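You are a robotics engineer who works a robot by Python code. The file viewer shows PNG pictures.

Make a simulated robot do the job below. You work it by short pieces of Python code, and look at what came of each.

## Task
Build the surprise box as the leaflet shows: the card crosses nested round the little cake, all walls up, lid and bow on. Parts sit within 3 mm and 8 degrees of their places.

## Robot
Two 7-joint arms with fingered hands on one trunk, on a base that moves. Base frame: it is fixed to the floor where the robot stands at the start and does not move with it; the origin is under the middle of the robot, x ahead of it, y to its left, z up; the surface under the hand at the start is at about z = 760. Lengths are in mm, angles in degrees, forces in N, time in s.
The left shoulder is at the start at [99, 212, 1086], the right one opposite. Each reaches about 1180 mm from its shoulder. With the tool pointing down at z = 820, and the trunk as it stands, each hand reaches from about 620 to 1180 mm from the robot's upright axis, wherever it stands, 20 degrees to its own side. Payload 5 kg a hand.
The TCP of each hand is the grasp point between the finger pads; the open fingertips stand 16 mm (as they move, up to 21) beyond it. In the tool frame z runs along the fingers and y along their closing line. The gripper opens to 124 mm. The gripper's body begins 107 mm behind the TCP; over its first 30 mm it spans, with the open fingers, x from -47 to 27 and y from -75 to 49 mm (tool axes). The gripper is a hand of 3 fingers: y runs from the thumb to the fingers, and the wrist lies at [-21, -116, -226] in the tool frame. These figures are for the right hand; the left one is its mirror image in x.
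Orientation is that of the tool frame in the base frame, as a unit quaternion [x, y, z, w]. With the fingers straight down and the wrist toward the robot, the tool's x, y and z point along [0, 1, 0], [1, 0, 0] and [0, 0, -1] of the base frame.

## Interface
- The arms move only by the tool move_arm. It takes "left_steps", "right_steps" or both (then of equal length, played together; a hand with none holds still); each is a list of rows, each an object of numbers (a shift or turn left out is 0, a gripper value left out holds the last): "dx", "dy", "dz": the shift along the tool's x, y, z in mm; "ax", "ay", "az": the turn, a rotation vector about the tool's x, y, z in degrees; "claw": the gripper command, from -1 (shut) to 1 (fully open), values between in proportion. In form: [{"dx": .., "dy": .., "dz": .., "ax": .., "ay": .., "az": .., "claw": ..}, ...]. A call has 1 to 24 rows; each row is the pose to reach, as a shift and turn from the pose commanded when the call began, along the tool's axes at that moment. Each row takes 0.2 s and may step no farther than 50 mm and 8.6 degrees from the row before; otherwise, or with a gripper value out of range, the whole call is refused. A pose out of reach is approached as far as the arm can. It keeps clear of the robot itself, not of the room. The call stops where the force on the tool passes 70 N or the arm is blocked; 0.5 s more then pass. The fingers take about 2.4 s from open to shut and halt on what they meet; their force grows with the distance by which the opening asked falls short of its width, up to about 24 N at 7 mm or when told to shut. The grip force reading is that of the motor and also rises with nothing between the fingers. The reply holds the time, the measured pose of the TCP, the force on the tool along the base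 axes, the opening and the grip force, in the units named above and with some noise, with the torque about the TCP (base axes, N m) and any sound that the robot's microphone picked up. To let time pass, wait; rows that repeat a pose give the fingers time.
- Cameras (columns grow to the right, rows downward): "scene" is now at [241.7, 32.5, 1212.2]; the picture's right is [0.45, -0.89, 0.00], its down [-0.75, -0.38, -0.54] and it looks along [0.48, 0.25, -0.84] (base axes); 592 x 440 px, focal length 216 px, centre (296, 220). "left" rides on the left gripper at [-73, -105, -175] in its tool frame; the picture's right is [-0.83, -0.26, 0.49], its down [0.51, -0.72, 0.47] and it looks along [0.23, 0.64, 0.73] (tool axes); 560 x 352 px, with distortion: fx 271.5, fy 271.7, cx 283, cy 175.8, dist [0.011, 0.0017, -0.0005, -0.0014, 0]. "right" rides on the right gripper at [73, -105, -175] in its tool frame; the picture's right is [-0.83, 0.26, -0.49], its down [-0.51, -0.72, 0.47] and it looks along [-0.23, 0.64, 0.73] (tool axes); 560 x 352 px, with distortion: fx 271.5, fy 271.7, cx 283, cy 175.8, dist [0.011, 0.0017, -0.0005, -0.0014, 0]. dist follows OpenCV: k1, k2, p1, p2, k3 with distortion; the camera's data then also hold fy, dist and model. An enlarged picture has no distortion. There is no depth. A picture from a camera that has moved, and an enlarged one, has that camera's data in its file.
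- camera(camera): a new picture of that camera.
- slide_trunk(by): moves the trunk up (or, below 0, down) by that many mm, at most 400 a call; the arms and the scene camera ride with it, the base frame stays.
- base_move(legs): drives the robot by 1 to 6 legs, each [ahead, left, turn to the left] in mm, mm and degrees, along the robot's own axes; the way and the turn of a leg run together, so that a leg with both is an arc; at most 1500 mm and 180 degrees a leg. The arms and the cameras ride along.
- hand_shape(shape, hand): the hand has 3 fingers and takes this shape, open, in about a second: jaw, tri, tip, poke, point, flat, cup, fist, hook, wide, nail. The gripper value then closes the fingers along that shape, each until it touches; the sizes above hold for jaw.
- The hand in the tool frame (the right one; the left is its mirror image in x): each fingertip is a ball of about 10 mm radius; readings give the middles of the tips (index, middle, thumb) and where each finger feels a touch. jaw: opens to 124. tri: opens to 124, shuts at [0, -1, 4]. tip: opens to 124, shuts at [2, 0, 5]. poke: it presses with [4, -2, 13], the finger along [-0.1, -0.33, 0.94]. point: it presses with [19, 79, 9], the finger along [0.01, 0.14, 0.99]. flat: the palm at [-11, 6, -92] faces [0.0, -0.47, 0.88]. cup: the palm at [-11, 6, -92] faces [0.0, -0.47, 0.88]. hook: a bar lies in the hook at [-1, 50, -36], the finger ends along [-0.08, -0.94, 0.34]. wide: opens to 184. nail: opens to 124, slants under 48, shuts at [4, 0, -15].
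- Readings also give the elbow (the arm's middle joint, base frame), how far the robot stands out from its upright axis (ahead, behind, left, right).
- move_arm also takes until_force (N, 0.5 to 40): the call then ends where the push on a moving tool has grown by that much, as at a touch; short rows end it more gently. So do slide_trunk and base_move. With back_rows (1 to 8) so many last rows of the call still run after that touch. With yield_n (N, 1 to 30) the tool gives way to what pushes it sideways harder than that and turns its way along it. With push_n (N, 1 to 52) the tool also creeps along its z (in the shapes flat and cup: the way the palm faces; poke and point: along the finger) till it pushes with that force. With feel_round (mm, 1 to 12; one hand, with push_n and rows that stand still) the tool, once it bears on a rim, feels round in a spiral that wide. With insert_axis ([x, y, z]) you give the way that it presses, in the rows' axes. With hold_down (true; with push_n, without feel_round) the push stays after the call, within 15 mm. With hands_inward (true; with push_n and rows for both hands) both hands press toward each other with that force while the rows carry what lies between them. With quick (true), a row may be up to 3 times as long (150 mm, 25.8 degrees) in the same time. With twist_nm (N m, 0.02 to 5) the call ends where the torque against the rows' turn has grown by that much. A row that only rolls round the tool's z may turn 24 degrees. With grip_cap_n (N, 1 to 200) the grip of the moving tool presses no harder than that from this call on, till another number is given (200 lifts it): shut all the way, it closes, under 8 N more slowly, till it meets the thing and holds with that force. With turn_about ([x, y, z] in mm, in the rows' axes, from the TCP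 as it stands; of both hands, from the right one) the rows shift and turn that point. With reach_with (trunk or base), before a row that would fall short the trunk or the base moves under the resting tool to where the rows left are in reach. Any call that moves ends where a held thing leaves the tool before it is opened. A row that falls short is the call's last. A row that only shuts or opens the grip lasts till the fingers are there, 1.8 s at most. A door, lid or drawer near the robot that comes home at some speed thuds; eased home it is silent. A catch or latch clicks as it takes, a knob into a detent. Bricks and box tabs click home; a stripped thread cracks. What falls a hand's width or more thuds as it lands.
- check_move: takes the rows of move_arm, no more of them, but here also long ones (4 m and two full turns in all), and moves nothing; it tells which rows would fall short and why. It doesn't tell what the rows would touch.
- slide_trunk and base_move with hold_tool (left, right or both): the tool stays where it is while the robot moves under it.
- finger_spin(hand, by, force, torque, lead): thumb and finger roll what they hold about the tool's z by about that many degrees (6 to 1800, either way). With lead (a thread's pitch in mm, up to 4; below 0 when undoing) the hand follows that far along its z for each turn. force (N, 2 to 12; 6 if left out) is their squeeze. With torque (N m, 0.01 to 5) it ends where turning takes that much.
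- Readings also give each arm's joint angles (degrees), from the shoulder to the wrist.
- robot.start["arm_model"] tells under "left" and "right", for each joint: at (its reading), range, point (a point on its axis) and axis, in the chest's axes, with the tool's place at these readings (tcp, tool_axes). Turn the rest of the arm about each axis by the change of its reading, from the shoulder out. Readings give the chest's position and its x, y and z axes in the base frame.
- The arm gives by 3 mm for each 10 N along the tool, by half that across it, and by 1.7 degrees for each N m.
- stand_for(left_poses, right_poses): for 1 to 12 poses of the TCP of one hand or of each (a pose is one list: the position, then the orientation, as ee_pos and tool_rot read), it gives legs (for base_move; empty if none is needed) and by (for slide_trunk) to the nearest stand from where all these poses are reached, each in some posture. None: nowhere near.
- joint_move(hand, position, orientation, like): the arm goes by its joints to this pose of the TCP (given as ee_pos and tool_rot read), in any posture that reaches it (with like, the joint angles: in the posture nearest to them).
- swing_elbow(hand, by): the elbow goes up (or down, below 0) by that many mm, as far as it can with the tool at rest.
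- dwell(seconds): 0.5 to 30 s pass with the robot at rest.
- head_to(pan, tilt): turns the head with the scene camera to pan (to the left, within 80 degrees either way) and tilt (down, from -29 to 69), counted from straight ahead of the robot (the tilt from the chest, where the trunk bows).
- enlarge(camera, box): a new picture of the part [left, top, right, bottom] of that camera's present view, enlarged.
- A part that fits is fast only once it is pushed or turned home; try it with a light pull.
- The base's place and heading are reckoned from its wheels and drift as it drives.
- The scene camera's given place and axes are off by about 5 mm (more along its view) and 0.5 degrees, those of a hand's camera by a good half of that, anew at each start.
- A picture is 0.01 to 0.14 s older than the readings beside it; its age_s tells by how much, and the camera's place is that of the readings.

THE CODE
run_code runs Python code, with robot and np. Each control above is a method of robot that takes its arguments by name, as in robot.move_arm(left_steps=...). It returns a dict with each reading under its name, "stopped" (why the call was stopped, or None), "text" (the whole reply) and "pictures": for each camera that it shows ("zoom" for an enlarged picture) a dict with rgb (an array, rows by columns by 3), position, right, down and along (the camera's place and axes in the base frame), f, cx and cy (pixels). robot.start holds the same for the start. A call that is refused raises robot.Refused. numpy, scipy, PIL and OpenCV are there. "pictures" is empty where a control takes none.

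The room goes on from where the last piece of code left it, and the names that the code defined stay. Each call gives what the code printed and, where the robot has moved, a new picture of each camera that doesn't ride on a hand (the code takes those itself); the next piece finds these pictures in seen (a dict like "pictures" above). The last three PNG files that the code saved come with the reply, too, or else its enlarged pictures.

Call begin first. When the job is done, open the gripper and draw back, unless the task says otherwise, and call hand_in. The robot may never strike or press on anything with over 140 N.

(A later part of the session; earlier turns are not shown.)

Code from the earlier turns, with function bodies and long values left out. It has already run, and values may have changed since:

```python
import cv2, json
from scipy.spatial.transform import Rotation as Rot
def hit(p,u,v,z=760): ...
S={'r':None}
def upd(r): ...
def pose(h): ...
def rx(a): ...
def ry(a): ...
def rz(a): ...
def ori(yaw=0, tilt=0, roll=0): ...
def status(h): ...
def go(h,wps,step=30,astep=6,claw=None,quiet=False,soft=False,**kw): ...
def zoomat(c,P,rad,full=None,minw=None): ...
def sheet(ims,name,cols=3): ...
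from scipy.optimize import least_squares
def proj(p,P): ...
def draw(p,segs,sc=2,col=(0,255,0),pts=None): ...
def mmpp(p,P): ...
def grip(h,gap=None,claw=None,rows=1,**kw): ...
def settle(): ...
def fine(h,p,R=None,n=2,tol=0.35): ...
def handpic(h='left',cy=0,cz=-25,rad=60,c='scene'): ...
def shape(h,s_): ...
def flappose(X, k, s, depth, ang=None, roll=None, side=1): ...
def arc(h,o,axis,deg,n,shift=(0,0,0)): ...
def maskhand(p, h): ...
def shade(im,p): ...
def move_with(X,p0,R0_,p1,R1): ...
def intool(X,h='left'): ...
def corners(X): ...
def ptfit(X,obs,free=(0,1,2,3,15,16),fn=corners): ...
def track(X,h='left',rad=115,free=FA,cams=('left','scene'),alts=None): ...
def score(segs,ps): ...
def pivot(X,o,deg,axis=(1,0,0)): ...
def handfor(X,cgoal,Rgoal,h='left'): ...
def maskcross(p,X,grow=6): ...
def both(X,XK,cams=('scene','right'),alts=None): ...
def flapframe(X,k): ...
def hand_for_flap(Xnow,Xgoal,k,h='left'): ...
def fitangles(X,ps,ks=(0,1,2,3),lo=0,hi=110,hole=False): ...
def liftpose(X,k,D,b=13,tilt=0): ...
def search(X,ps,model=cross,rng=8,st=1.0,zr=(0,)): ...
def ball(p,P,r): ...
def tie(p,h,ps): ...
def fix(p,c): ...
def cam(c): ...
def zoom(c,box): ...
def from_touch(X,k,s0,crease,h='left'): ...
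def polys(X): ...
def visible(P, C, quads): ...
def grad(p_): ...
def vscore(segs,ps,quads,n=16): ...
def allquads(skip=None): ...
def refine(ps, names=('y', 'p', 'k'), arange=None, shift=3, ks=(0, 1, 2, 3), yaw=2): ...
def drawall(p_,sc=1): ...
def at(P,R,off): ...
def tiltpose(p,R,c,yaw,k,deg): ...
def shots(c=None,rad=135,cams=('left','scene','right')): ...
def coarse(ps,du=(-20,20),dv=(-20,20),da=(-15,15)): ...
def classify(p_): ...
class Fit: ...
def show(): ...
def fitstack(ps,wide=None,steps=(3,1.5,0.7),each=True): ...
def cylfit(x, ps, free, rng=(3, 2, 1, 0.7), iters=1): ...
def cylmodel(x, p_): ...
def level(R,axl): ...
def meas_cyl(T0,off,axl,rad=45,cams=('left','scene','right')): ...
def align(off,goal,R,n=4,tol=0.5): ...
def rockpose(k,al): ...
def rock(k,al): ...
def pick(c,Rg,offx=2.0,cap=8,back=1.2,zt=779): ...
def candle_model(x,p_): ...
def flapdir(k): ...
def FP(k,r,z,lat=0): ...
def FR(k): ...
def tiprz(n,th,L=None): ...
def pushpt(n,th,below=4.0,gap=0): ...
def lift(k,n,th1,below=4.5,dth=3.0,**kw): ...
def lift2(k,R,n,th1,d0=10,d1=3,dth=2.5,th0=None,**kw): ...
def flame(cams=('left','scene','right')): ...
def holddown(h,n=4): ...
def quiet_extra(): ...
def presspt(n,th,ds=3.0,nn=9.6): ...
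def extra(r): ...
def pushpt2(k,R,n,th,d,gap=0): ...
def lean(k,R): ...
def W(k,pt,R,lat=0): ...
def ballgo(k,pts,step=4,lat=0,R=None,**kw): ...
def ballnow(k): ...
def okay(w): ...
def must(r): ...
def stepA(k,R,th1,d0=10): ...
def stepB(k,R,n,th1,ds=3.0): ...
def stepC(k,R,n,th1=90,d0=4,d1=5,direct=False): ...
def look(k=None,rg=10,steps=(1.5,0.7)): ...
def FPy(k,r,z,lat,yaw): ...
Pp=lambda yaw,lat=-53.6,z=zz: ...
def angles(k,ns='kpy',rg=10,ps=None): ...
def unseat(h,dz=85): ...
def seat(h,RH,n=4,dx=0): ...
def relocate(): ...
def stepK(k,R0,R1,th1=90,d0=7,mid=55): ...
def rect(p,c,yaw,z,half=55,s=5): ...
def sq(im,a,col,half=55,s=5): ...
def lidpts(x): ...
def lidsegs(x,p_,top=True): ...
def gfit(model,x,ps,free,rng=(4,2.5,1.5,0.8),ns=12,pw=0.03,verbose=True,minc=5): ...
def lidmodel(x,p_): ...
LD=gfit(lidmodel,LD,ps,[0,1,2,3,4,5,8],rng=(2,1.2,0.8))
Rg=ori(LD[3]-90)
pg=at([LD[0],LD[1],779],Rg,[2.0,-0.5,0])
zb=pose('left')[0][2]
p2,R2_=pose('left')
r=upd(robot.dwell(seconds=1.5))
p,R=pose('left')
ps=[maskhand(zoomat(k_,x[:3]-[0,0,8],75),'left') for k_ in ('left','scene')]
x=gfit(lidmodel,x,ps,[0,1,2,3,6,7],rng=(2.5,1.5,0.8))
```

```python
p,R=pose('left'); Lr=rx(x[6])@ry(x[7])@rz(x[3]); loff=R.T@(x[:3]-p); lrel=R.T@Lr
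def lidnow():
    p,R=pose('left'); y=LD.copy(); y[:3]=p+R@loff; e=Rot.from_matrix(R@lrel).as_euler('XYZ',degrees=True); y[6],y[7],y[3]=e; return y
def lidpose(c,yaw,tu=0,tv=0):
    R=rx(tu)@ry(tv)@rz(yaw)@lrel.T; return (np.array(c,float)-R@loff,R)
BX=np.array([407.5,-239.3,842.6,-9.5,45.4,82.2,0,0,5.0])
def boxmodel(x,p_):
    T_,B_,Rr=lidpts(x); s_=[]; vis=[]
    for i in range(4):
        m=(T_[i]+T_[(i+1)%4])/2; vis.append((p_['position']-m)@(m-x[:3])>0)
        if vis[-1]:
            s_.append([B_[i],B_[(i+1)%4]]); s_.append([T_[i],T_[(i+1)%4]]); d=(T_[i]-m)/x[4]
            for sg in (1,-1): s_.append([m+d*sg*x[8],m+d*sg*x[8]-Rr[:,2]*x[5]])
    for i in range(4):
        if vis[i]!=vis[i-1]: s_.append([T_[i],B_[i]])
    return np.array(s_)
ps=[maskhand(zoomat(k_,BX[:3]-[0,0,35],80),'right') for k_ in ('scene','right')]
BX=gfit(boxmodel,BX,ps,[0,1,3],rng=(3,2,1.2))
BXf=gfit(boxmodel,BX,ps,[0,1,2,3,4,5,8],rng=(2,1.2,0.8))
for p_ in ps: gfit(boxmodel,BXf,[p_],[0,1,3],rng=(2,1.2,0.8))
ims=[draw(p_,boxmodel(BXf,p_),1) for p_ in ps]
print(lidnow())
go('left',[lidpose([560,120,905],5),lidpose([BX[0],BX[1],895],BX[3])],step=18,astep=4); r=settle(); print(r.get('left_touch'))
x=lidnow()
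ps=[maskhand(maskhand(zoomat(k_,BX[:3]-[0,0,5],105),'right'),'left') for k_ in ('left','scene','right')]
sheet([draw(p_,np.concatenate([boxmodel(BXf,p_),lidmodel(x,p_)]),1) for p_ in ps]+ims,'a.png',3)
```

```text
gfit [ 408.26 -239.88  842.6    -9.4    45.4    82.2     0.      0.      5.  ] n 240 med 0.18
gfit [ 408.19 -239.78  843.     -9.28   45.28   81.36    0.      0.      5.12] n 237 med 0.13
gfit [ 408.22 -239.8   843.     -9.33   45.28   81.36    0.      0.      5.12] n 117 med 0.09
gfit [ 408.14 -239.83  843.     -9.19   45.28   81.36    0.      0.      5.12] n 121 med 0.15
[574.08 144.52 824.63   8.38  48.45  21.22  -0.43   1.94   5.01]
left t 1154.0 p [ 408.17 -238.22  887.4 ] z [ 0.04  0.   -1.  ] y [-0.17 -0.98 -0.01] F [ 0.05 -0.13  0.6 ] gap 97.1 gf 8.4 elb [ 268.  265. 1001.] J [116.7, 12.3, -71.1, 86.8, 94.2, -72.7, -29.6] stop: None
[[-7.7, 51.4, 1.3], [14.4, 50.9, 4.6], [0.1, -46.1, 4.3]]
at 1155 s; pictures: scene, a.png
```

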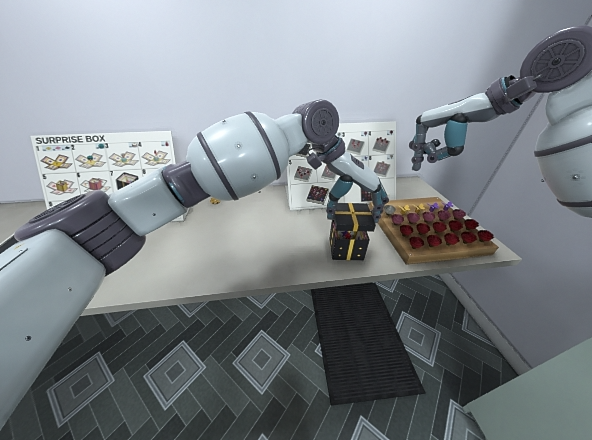

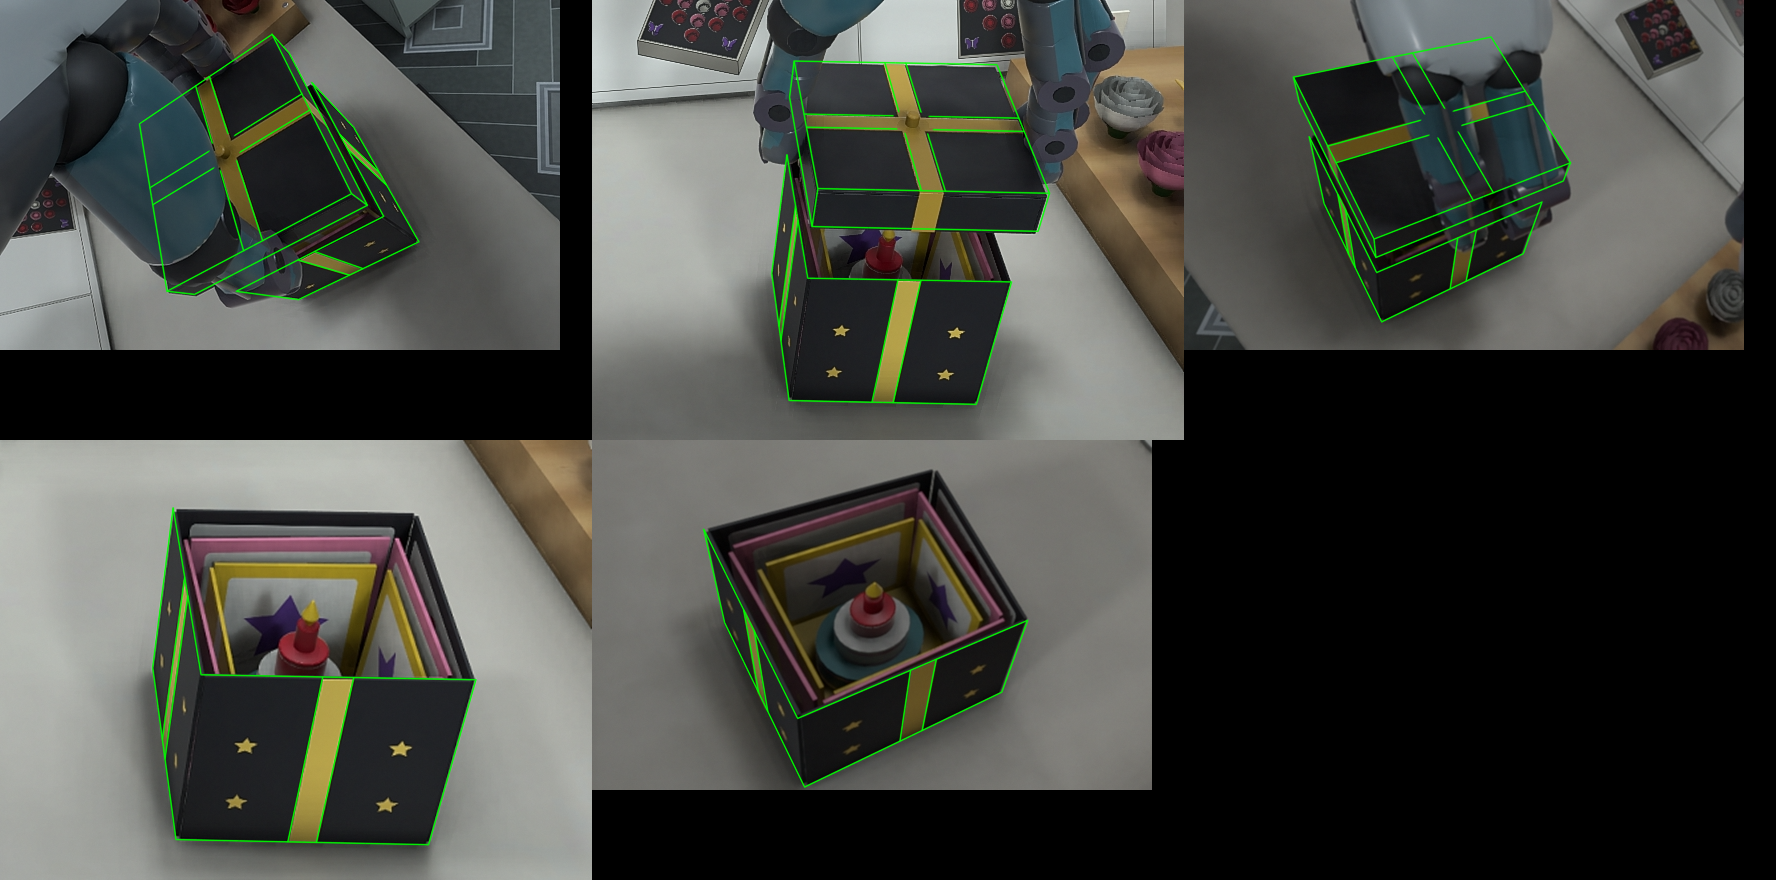

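```python
BX=BXf.copy()
def measlid(upd_=True,free=(0,1,2,3,6,7)):
    global loff,lrel
    settle(); x0=lidnow()
    ps=[maskhand(maskhand(zoomat(k_,x0[:3]-[0,0,25],80),'right'),'left') for k_ in ('scene','right','left')]
    x=gfit(lidmodel,x0,ps[:2],free,rng=(2.5,1.5,0.8),verbose=False)
    xl=gfit(lidmodel,x,ps[2:],[0,1,3],rng=(2,1.2,0.8),verbose=False); bl=gfit(boxmodel,BX,ps[2:],[0,1,3],rng=(2,1.2,0.8),verbose=False)
    print('lid',x[[0,1,2,3,6,7]].round(2),' rel box',(x[[0,1,3]]-BX[[0,1,3]]).round(2),' left cam rel',(xl[[0,1,3]]-bl[[0,1,3]]).round(2),' pred',x0[[0,1,2,3,6,7]].round(2))
    if upd_:
        p,R=pose('left'); loff=R.T@(x[:3]-p); lrel=R.T@rx(x[6])@ry(x[7])@rz(x[3])
    return x,ps
x,ps=measlid()
for i in range(2):
    go('left',[lidpose([BX[0],BX[1],843+21.3+7],BX[3])],step=6,astep=2,quiet=True)
    x,ps=measlid()
sheet([draw(p_,np.concatenate([boxmodel(BX,p_),lidmodel(x,p_)]),1) for p_ in ps],'a.png',3)
```

```text
lid [ 410.4  -241.17  894.18   -9.6     0.35   -0.31]  rel box [ 2.21 -1.38 -0.32]  left cam rel [ 2.25 -1.53 -0.19]  pred [ 410.19 -241.85  895.32   -9.5     0.07   -0.17]
lid [ 408.22 -239.11  871.93   -9.15   -0.38   -0.82]  rel box [0.03 0.67 0.13]  left cam rel [0.29 0.59 0.07]  pred [ 407.38 -240.33  871.61   -9.16   -0.24   -0.25]
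lid [ 407.9  -239.47  871.25   -9.42    0.12   -0.02]  rel box [-0.3   0.31 -0.14]  left cam rel [ 0.15  0.24 -0.13]  pred [ 407.58 -238.09  871.47   -9.37   -0.01    0.02]
at 1158 s; pictures: scene, a.png
```

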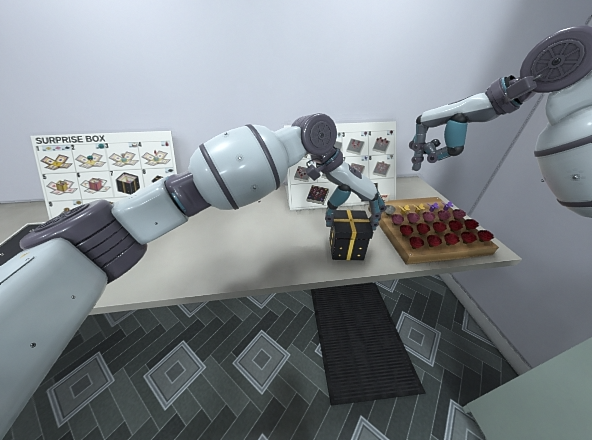

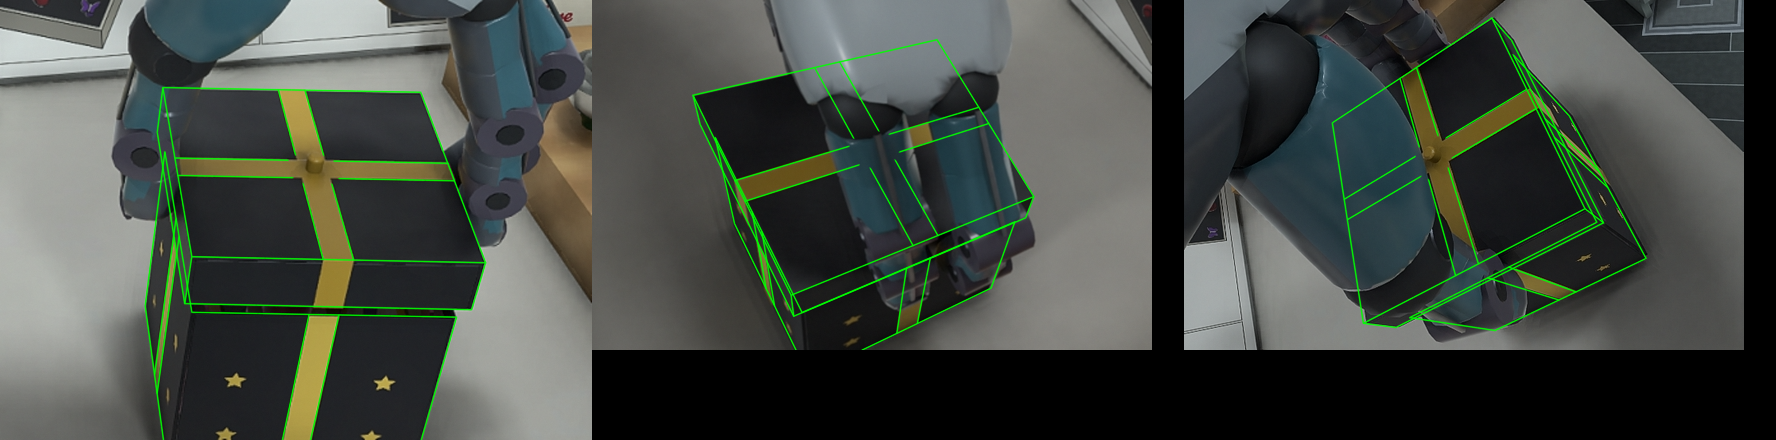

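```python
def rel(h,d,n,**kw):
    R=pose(h)[1]; v=R.T@np.array(d,float)
    r=upd(robot.move_arm(**{h+'_steps':[dict(dx=float(v[0]*i/n),dy=float(v[1]*i/n),dz=float(v[2]*i/n)) for i in range(1,n+1)]},**kw)); extra(r); return r
r=rel('left',[0,0,-5],4,until_force=1.5); x,ps=measlid(False)
```

```text
lid [ 408.02 -239.61  865.68   -9.34   -0.22    0.44]  rel box [-0.18  0.17 -0.06]  left cam rel [-0.07  0.25 -0.01]  pred [ 407.55 -241.28  865.96   -9.42    0.09   -0.13]
at 1160 s; pictures: scene, 2213_zoom.png, 2215_zoom.png, 2217_zoom.png
```

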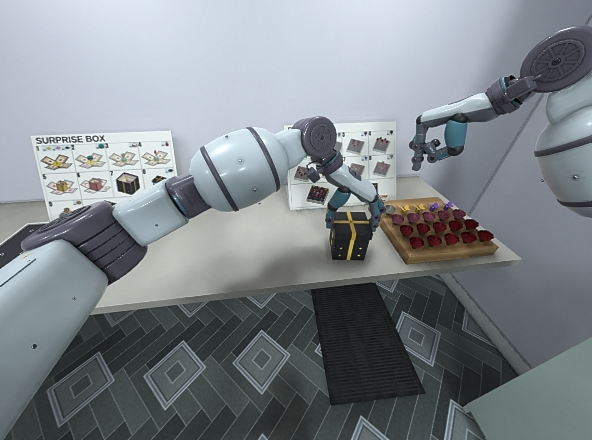

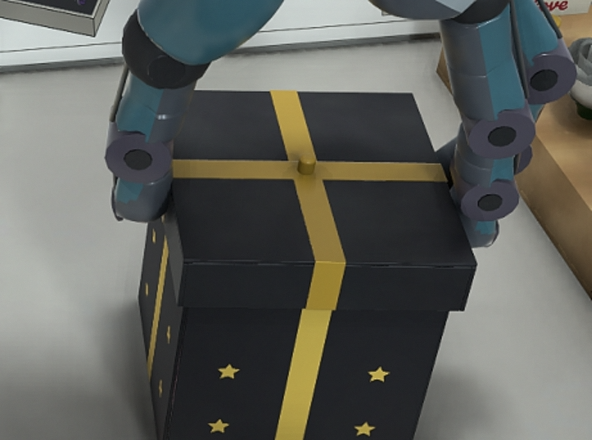

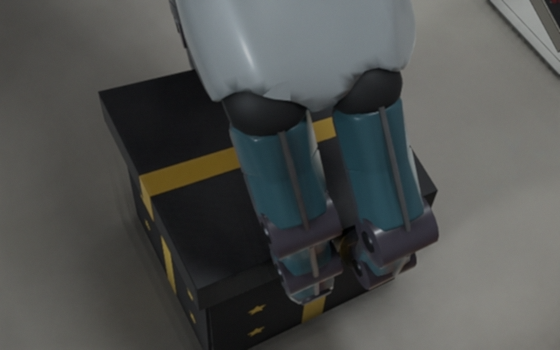

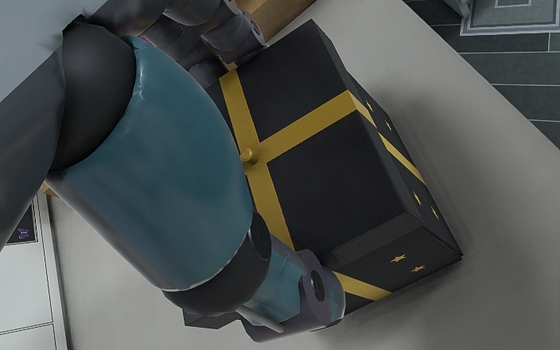

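```python
r=rel('left',[0,0,-7],8,until_force=1.5); status('left'); x,ps=measlid(False)
if not r['stopped'] and abs(x[6])<1.5 and abs(x[7])<1.5:
    r=rel('left',[0,0,-12],12,until_force=1.5); status('left'); x,ps=measlid(False)
sheet([draw(p_,np.concatenate([boxmodel(BX,p_),lidmodel(x,p_)]),1) for p_ in ps],'a.png',3)
```

```text
left t 1161.4 p [ 404.73 -235.57  852.6 ] z [ 0.03  0.   -1.  ] y [-0.17 -0.99 -0.01] F [-1.19  1.05  0.5 ] gap 96.3 gf 8.9 elb [264. 270. 982.] J [114.3, 13.0, -72.4, 87.2, 93.2, -71.0, -30.2] stop: None
lid [ 408.15 -238.7   859.65   -9.29   -0.21    0.28]  rel box [-0.04  1.08 -0.01]  left cam rel [0.13 1.19 0.05]  pred [ 408.27 -238.55  859.46   -9.42    0.09   -0.13]
left t 1164.6 p [ 406.14 -237.36  839.5 ] z [ 0.03  0.   -1.  ] y [-0.17 -0.99 -0.01] F [ 0.05 -0.13 -0.9 ] gap 96.4 gf 9.2 elb [262. 269. 976.] J [113.4, 12.9, -72.7, 87.1, 92.5, -70.4, -30.5] stop: None
lid [ 408.13 -239.79  847.37   -9.17    0.05   -0.64]  rel box [-0.07 -0.    0.11]  left cam rel [-0.01  0.35  0.09]  pred [ 409.73 -240.25  846.66   -9.42    0.09   -0.13]
at 1165 s; pictures: scene, a.png
```

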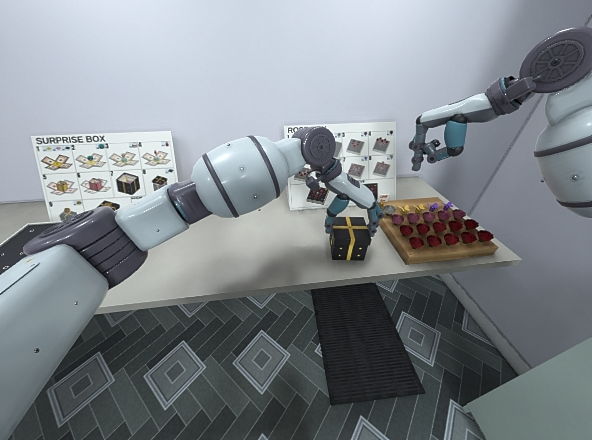

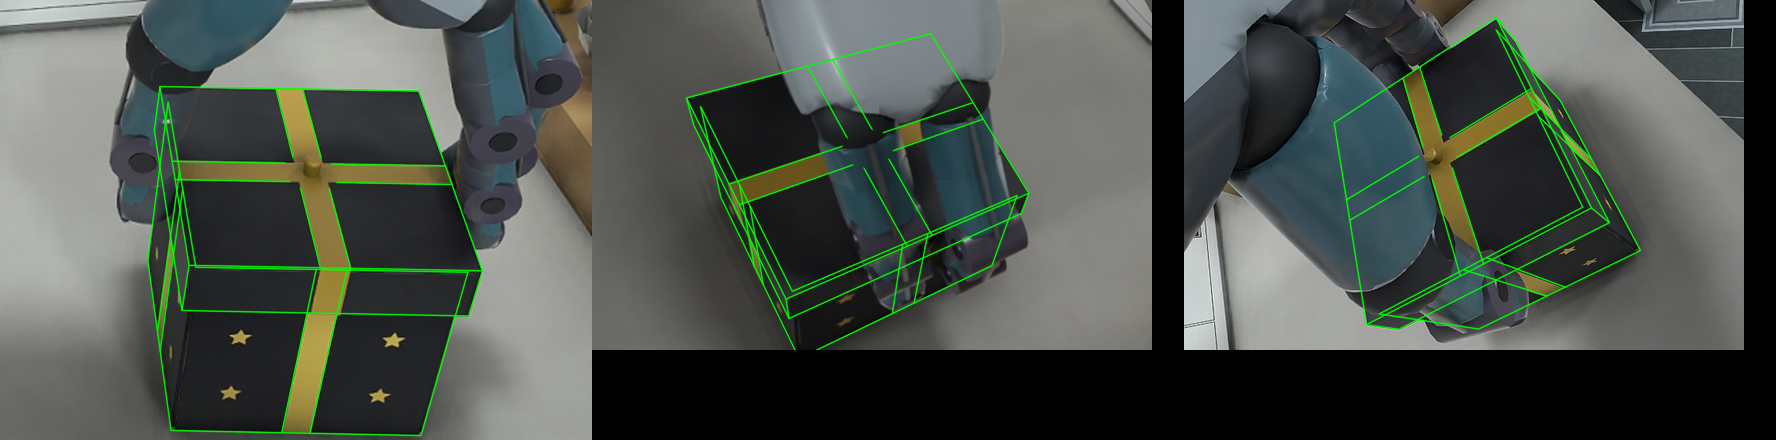

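```python
r=rel('left',[0,0,-7],14,until_force=3); status('left'); x,ps=measlid(False); print(S['r'].get('left_mean force'))
sheet([draw(p_,np.concatenate([boxmodel(BX,p_),lidmodel(x,p_)]),1) for p_ in ps],'a.png',3)
```

```text
>> stopped in row 12 (left hand): the force on the tool changed by as much as was asked; the commanded pose now lies on the row's line, as far along as the tool got
left t 1168.1 p [ 405.31 -237.01  837.2 ] z [ 0.03  0.   -1.  ] y [-0.17 -0.99 -0.01] F [-0.33 -0.51  1.3 ] gap 96.2 gf 9.0 elb [263. 268. 973.] J [113.1, 12.9, -72.7, 87.1, 92.3, -70.3, -30.6] stop: stopped in row 12 (left hand): the force on the tool changed by as much as was asked; the commanded pose now lies on the row's line, as far along as the tool got
lid [ 408.11 -239.72  843.83   -9.22    0.07   -0.05]  rel box [-0.08  0.06  0.06]  left cam rel [ 0.22 -0.19  0.1 ]  pred [ 408.86 -239.99  844.06   -9.42    0.09   -0.13]
[0.17, -0.17, 1.03]
at 1169 s; pictures: scene, a.png
```

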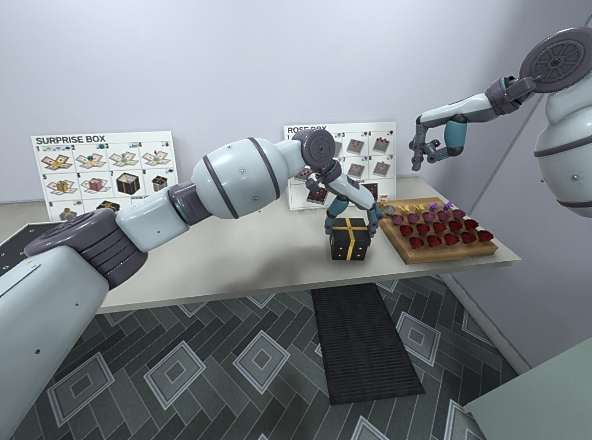

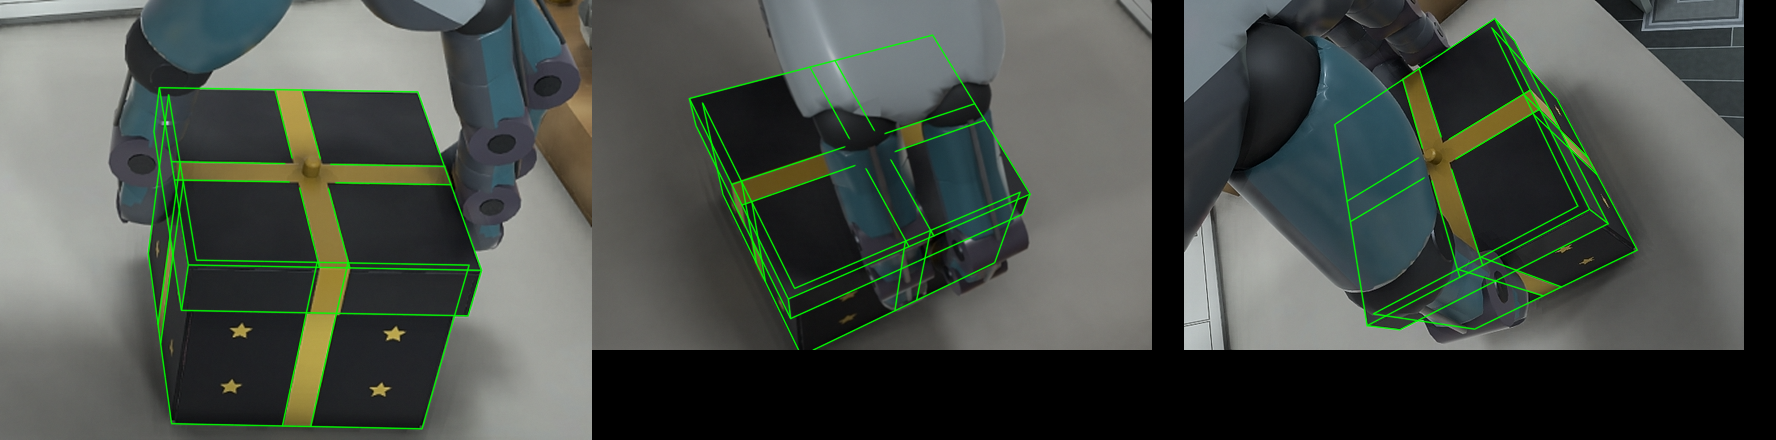

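```python
r=upd(robot.move_arm(left_steps=[dict(dz=0)]*8,push_n=6)); extra(r); status('left'); print(r.get('left_mean force'))
x,ps=measlid(False)
r=rel('left',[0,0,1.3],2); r=settle(); print(r.get('left_mean force'))
for g in (101,106,116):
    r=grip('left',gap=g,rows=1); print(r.get('left_touch'))
p,R=pose('left'); go('left',[(p+[0,0,20],R)],step=5,quiet=True); go('left',[(p+[0,0,70],R),(np.array([520,0,920.]),ori(-60))],step=20); settle()
ps=[maskhand(zoomat(k_,BX[:3]-[0,0,35],80),'right') for k_ in ('scene','right')]
BX=gfit(boxmodel,BX,ps,[0,1,3],rng=(2,1.2)); LF=gfit(lidmodel,x,ps,[0,1,2,3,6,7],rng=(2.5,1.5,0.8))
sheet(ps+[draw(p_,lidmodel(LF,p_),1) for p_ in ps],'a.png',2)
```

```text
left t 1170.3 p [ 405.1  -237.25  836.7 ] z [ 0.03  0.   -1.  ] y [-0.17 -0.99 -0.01] F [ 0.29 -0.34  5.6 ] gap 96.1 gf 8.9 elb [263. 268. 973.] J [113.0, 13.0, -72.7, 87.2, 92.1, -70.2, -30.6] stop: None
[0.08, 0.55, 4.58]
lid [ 407.95 -239.99  843.63   -9.17    0.35   -0.47]  rel box [-0.24 -0.21  0.11]  left cam rel [ 0.28 -0.44  0.1 ]  pred [ 409.22 -240.68  843.16   -9.31    0.08   -0.13]
[-0.1, 0.47, 3.78]
None
None
None
left t 1179.8 p [519.69   0.7  921.5 ] z [ 0.  0. -1.] y [ 0.5  -0.86  0.  ] F [-0.45 -0.03  0.4 ] gap 115.8 gf 0.0 elb [ 211.  440. 1022.] J [117.9, 34.6, -68.1, 92.1, 86.0, -70.1, -4.7] stop: None
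gfit [ 407.86 -239.75  843.     -9.28   45.28   81.36    0.      0.      5.12] n 166 med 0.23
gfit [ 408.1  -240.    843.26   -9.38   48.45   21.22    0.     -0.09    5.01] n 409 med 0.06
at 1180 s; pictures: scene, a.png
```

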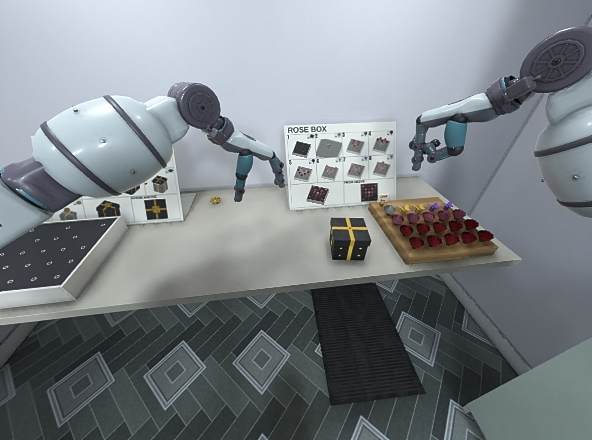

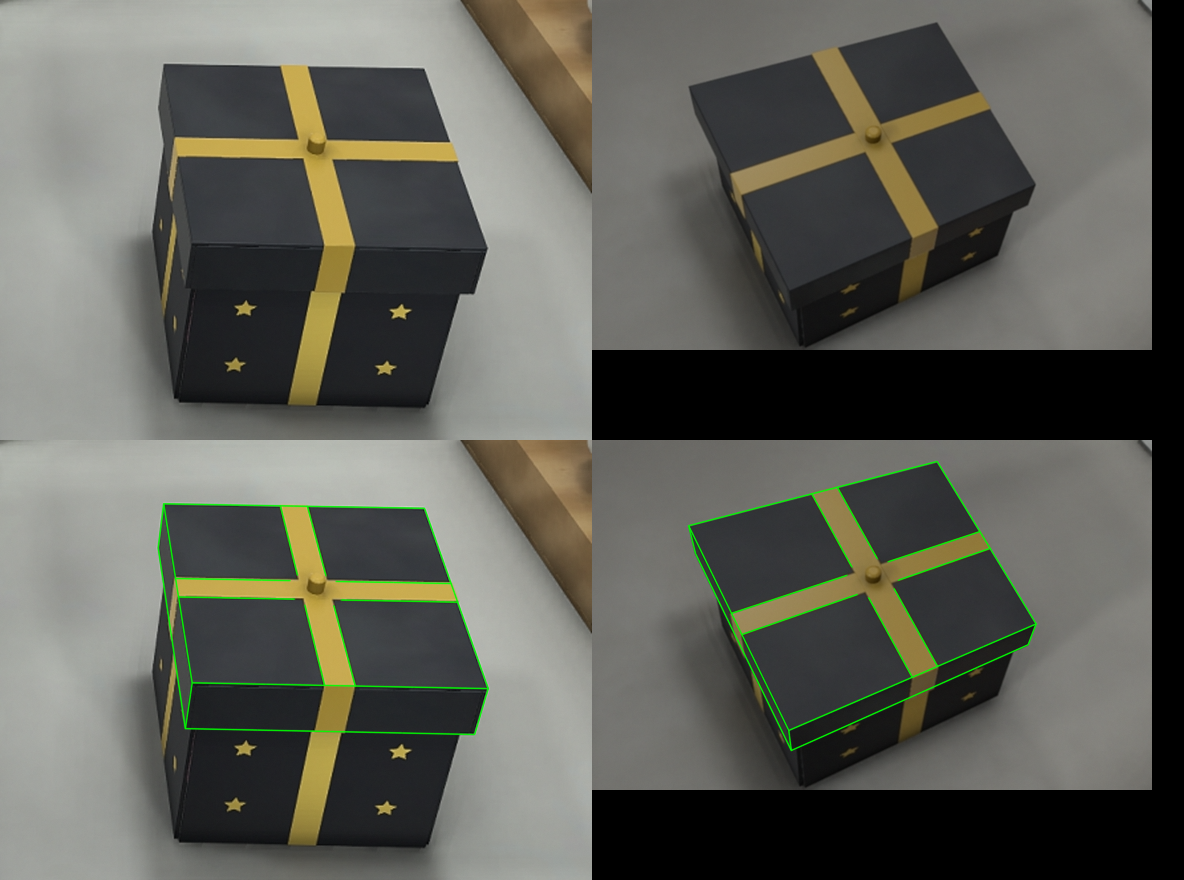

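```python
w=[(np.array([700,205,850.]),ori(-15))]
print(okay(w))
go('left',w,step=25); settle()
ps=[maskhand(zoomat(k_,[724,192,768],36),'left') for k_ in ('left','scene')]
BW=np.array([724,192,762.4,19,2,0,0,0.])
sheet([draw(p_,cylmodel(BW,p_),1.5) for p_ in ps],'a.png',2)
```

```text
ok
left t 1183.3 p [700.35 204.94 848.1 ] z [-0.01  0.   -1.  ] y [ 0.96 -0.26 -0.01] F [0.13 0.05 0.  ] gap 115.8 gf 0.2 elb [ 204.  450. 1013.] J [117.0, 36.3, -71.6, 69.4, 67.5, -63.5, 17.6] stop: None
at 1184 s; pictures: scene, a.png
```

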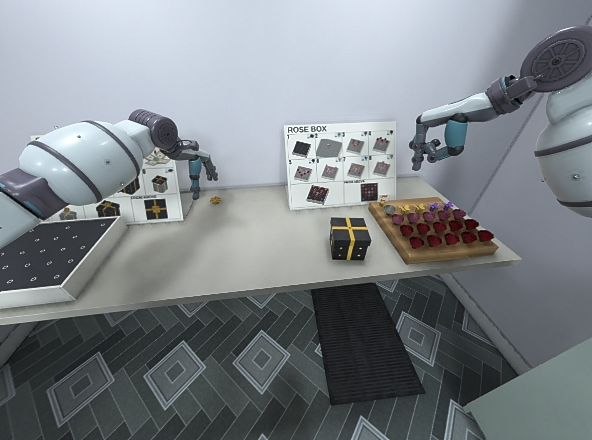

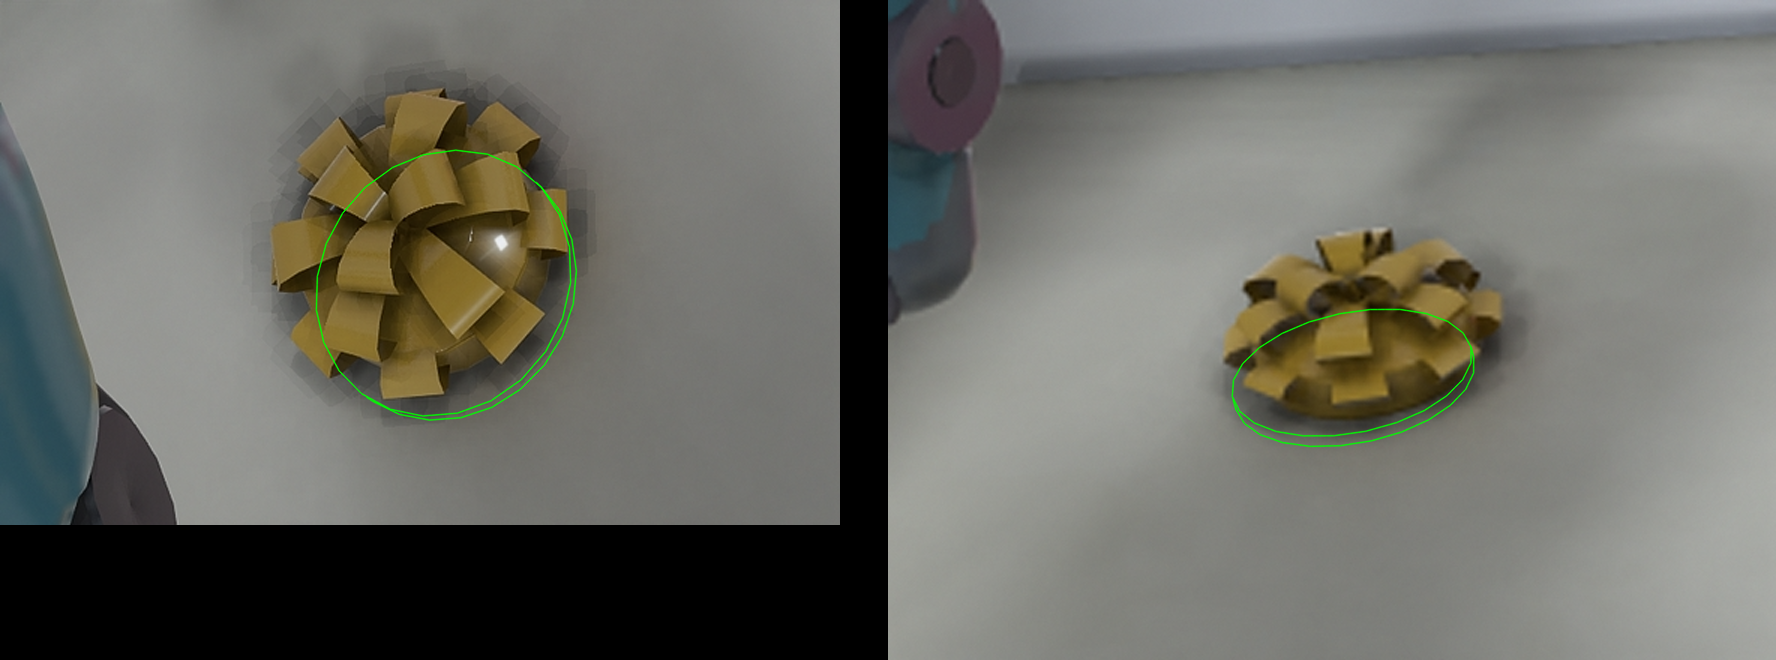

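```python
c1=hit(ps[0],425/1.5,247/1.5,763); print(c1)
BW=np.array([c1[0],c1[1],763.2,17.8,2.4,0,0,0.])
shape('left','tri'); grip('left',gap=58,rows=2,grip_cap_n=200)
Rg=ori(-15); pg=at([c1[0],c1[1],779],Rg,[0,0.5,0])
go('left',[(pg+[0,0,35],Rg)],step=15,quiet=True); settle()
pz=[maskhand(zoomat(k_,c1+[0,0,5],36),'left') for k_ in ('left',)]
fine('left',pg+[0,0,20],Rg,n=1)
must(go('left',[(pg+[0,0,3],Rg)],step=4,until_force=3,quiet=True))
r=go('left',[(pg+[0,0,-7],Rg)],step=1.0,until_force=1.5,quiet=True); zb=pose('left')[0][2]; print('touch z',zb,r['stopped'] is not None)
fine('left',[pg[0],pg[1],zb+0.8],Rg,n=2); print(S['r']['left_fingertips'])
pz2=[maskhand(zoomat(k_,c1+[0,0,5],50),'left') for k_ in ('left','scene')]
sheet([draw(p_,cylmodel(BW,p_),1) for p_ in ps+pz+pz2],'a.png',3)
```

```text
[728.77 190.68 763.  ]
left t 1190.2 p [727.82 190.57 801.  ] z [ 0. -0. -1.] y [ 0.96 -0.26  0.  ] F [-0.37  0.16  0.3 ] gap 57.7 gf 0.1 elb [217. 420. 994.] J [114.4, 31.9, -71.4, 62.4, 66.0, -59.5, 15.1] stop: None
  >> stopped in row 8 (left hand): the force on the tool changed by as much as was asked; the commanded pose now lies on the row's line, as far along as the tool got
touch z 776.3 True
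left t 1196.3 p [728.45 190.52 779.  ] z [-0.   -0.01 -1.  ] y [ 0.97 -0.25  0.  ] F [-0.18  0.08 -0.8 ] gap 57.7 gf 0.1 elb [219. 417. 986.] J [113.1, 31.7, -72.0, 61.7, 65.9, -57.6, 15.6] stop: None
[[-12.2, 37.6, 5.9], [11.5, 39.7, 5.4], [-0.6, -40.7, 3.9]]
at 1196 s; pictures: scene, a.png
```

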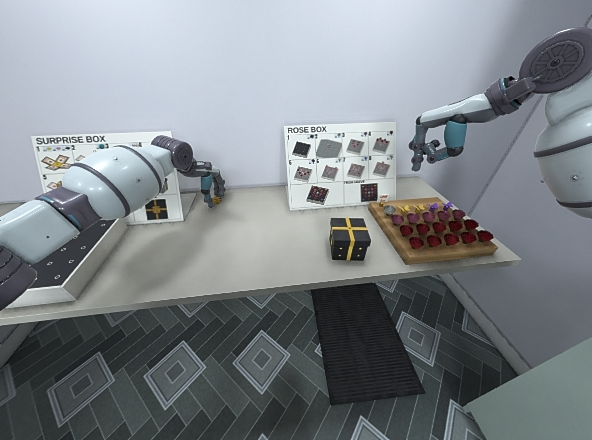

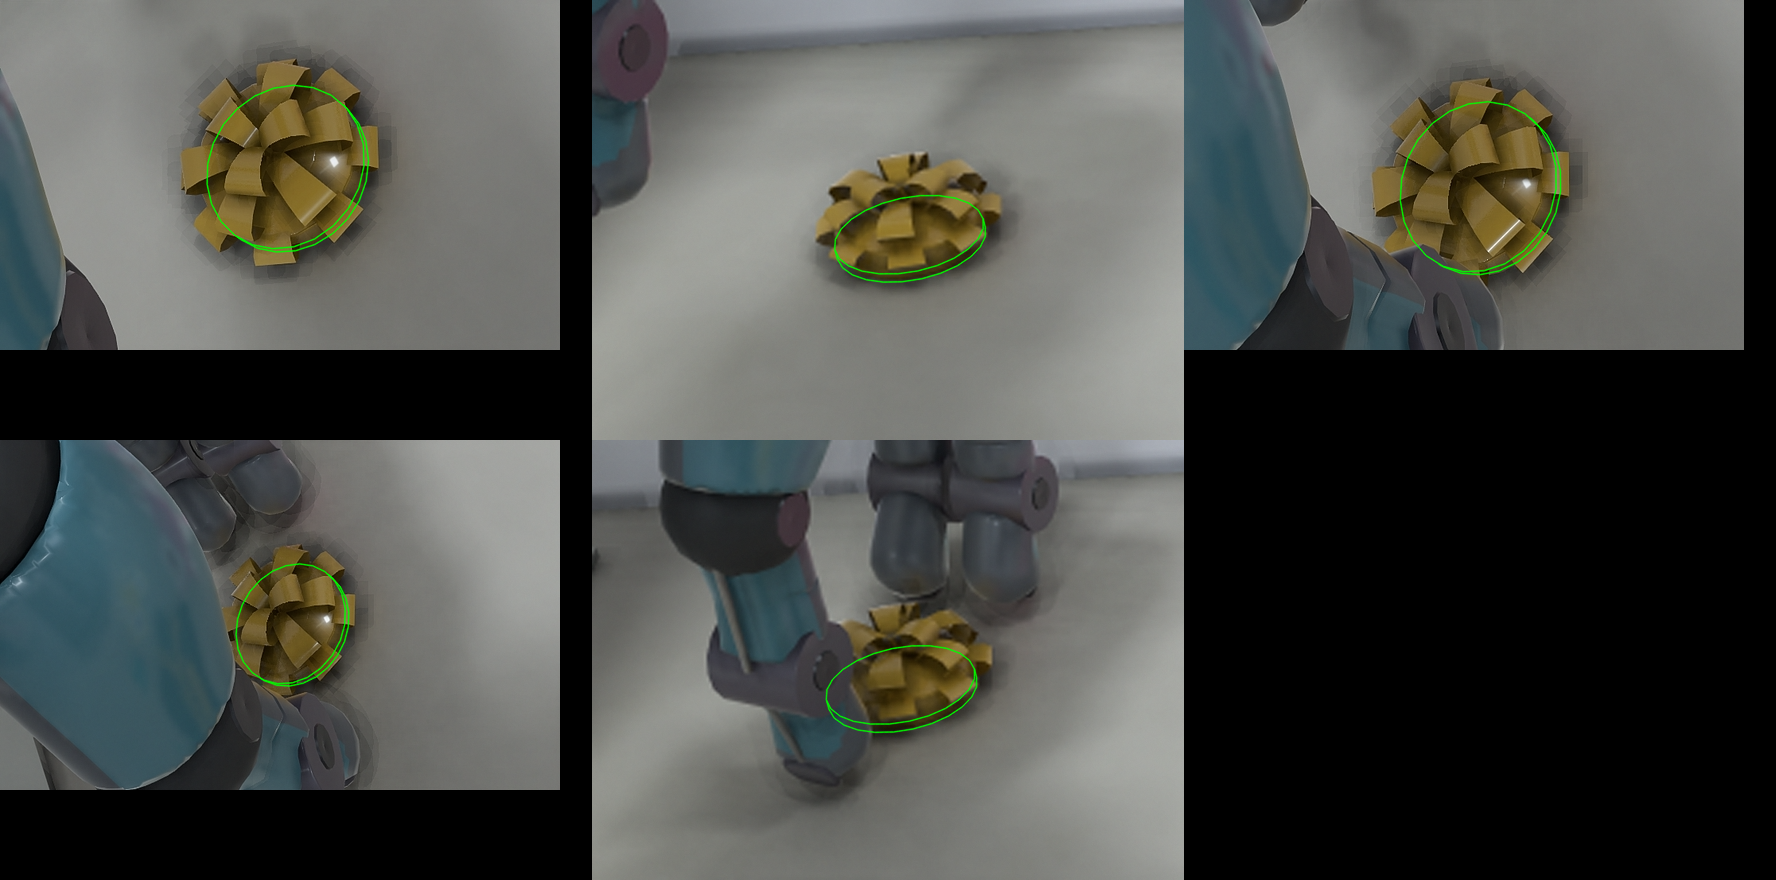

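```python
r=rel('left',[0,0,-2],3,until_force=1.5); settle(); status('left')
r=grip('left',gap=14,rows=3,grip_cap_n=5); r=settle(); status('left'); print(r['left_fingertips'],r.get('left_touch'))
a=[zoomat(k_,c1+[0,0,5],45) for k_ in ('left','scene')]
r=rel('left',[0,0,15],5); r=settle(); status('left'); print(r['left_fingertips'],r.get('left_touch'))
b=[zoomat(k_,c1+[0,0,20],45) for k_ in ('left','scene')]
sheet(a+b,'a.png',2)
```

```text
left t 1197.7 p [728.72 191.16 776.6 ] z [-0.   -0.01 -1.  ] y [ 0.97 -0.25  0.  ] F [-0.03  0.45 -0.4 ] gap 57.7 gf 0.1 elb [216. 418. 984.] J [113.0, 31.7, -72.0, 61.7, 65.8, -57.5, 15.6] stop: None
left t 1199.6 p [728.72 191.16 776.7 ] z [-0.   -0.01 -1.  ] y [ 0.97 -0.25  0.  ] F [-0.57 -0.84  0.1 ] gap 30.9 gf 5.1 elb [216. 418. 984.] J [113.0, 31.7, -72.0, 61.7, 65.8, -57.5, 15.6] stop: None
[[-13.3, 24.1, 4.5], [12.1, 24.5, 4.7], [-0.5, -27.8, 3.2]] [[-8.1, 18.8, 7.8], [8.0, 18.1, 6.7], [-1.0, -18.6, 5.6]]
left t 1201.6 p [729.42 190.76 792.2 ] z [-0.   -0.01 -1.  ] y [ 0.97 -0.25  0.  ] F [-0.49 -0.12 -0.1 ] gap 30.9 gf 4.6 elb [216. 418. 990.] J [113.7, 31.7, -71.6, 61.8, 66.0, -58.6, 15.5] stop: None
[[-13.3, 24.1, 4.5], [12.1, 24.5, 4.7], [-0.5, -27.8, 3.2]] [[-8.2, 18.0, 7.9], [7.7, 17.4, 6.6], [-0.4, -19.1, 6.0]]
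at 1202 s; pictures: scene, a.png
```

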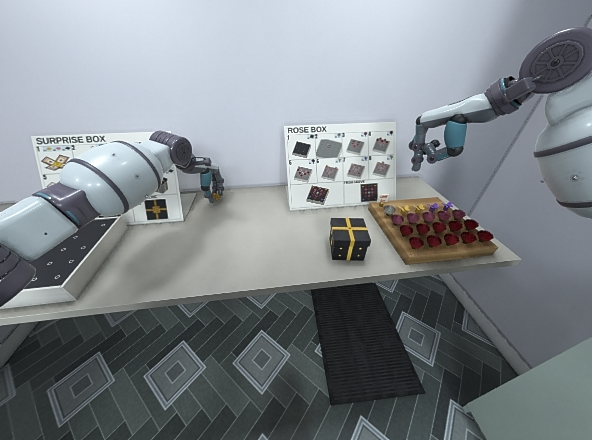

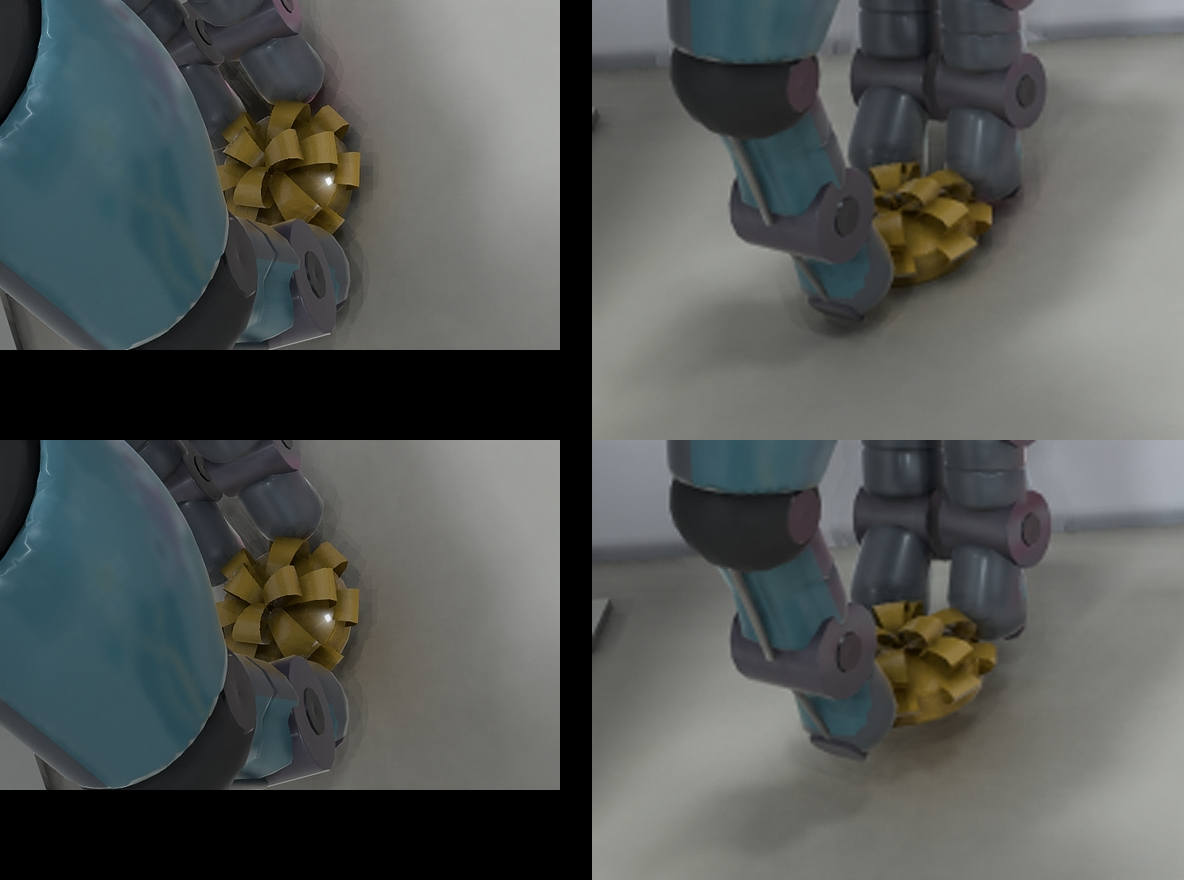

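```python
boff=np.array([-0.35,0.5,16.2])
p,R=pose('left'); Rb=ori(-100)
go('left',[(p+[-10,0,90],R),(np.array([520,-60,900.]),ori(-60)),(at([LF[0],LF[1],880],Rb,boff),Rb),(at([LF[0],LF[1],862],Rb,boff),Rb)],step=22,astep=5)
r=settle(); print(r['left_fingertips'],r.get('left_touch'))
def bowx():
    p,R=pose('left'); y=BW.copy(); y[:3]=p+R@(boff-[0,0,2.4]); return y
x=bowx()
ps=[maskhand(maskhand(zoomat(k_,x[:3]-[0,0,3],38),'right'),'left') for k_ in ('left','scene','right')]
PG=np.array([LF[0],LF[1],849.5,3,6,0,0,0])
sheet(ps+[draw(p_,np.concatenate([cylmodel(x,p_),cylmodel(PG,p_),lidmodel(LF,p_)]),1) for p_ in ps],'a.png',3); print(x)
```

```text
left t 1209.5 p [ 409.86 -237.31  877.8 ] z [ 0. -0. -1.] y [-0.17 -0.99  0.  ] F [-0.21  0.52  0.3 ] gap 29.1 gf 5.0 elb [266. 260. 989.] J [114.4, 11.7, -69.4, 85.1, 94.3, -74.3, -30.3] stop: None
[[-13.2, 22.4, 5.5], [12.1, 24.5, 4.7], [0.3, -27.7, 4.2]] [[-8.1, 18.5, 6.8], [8.9, 17.2, 8.0], [-2.7, -19.2, 5.8]]
[ 408.96 -238.41  864.1    17.8     2.4     0.      0.      0.  ]
at 1210 s; pictures: scene, a.png
```

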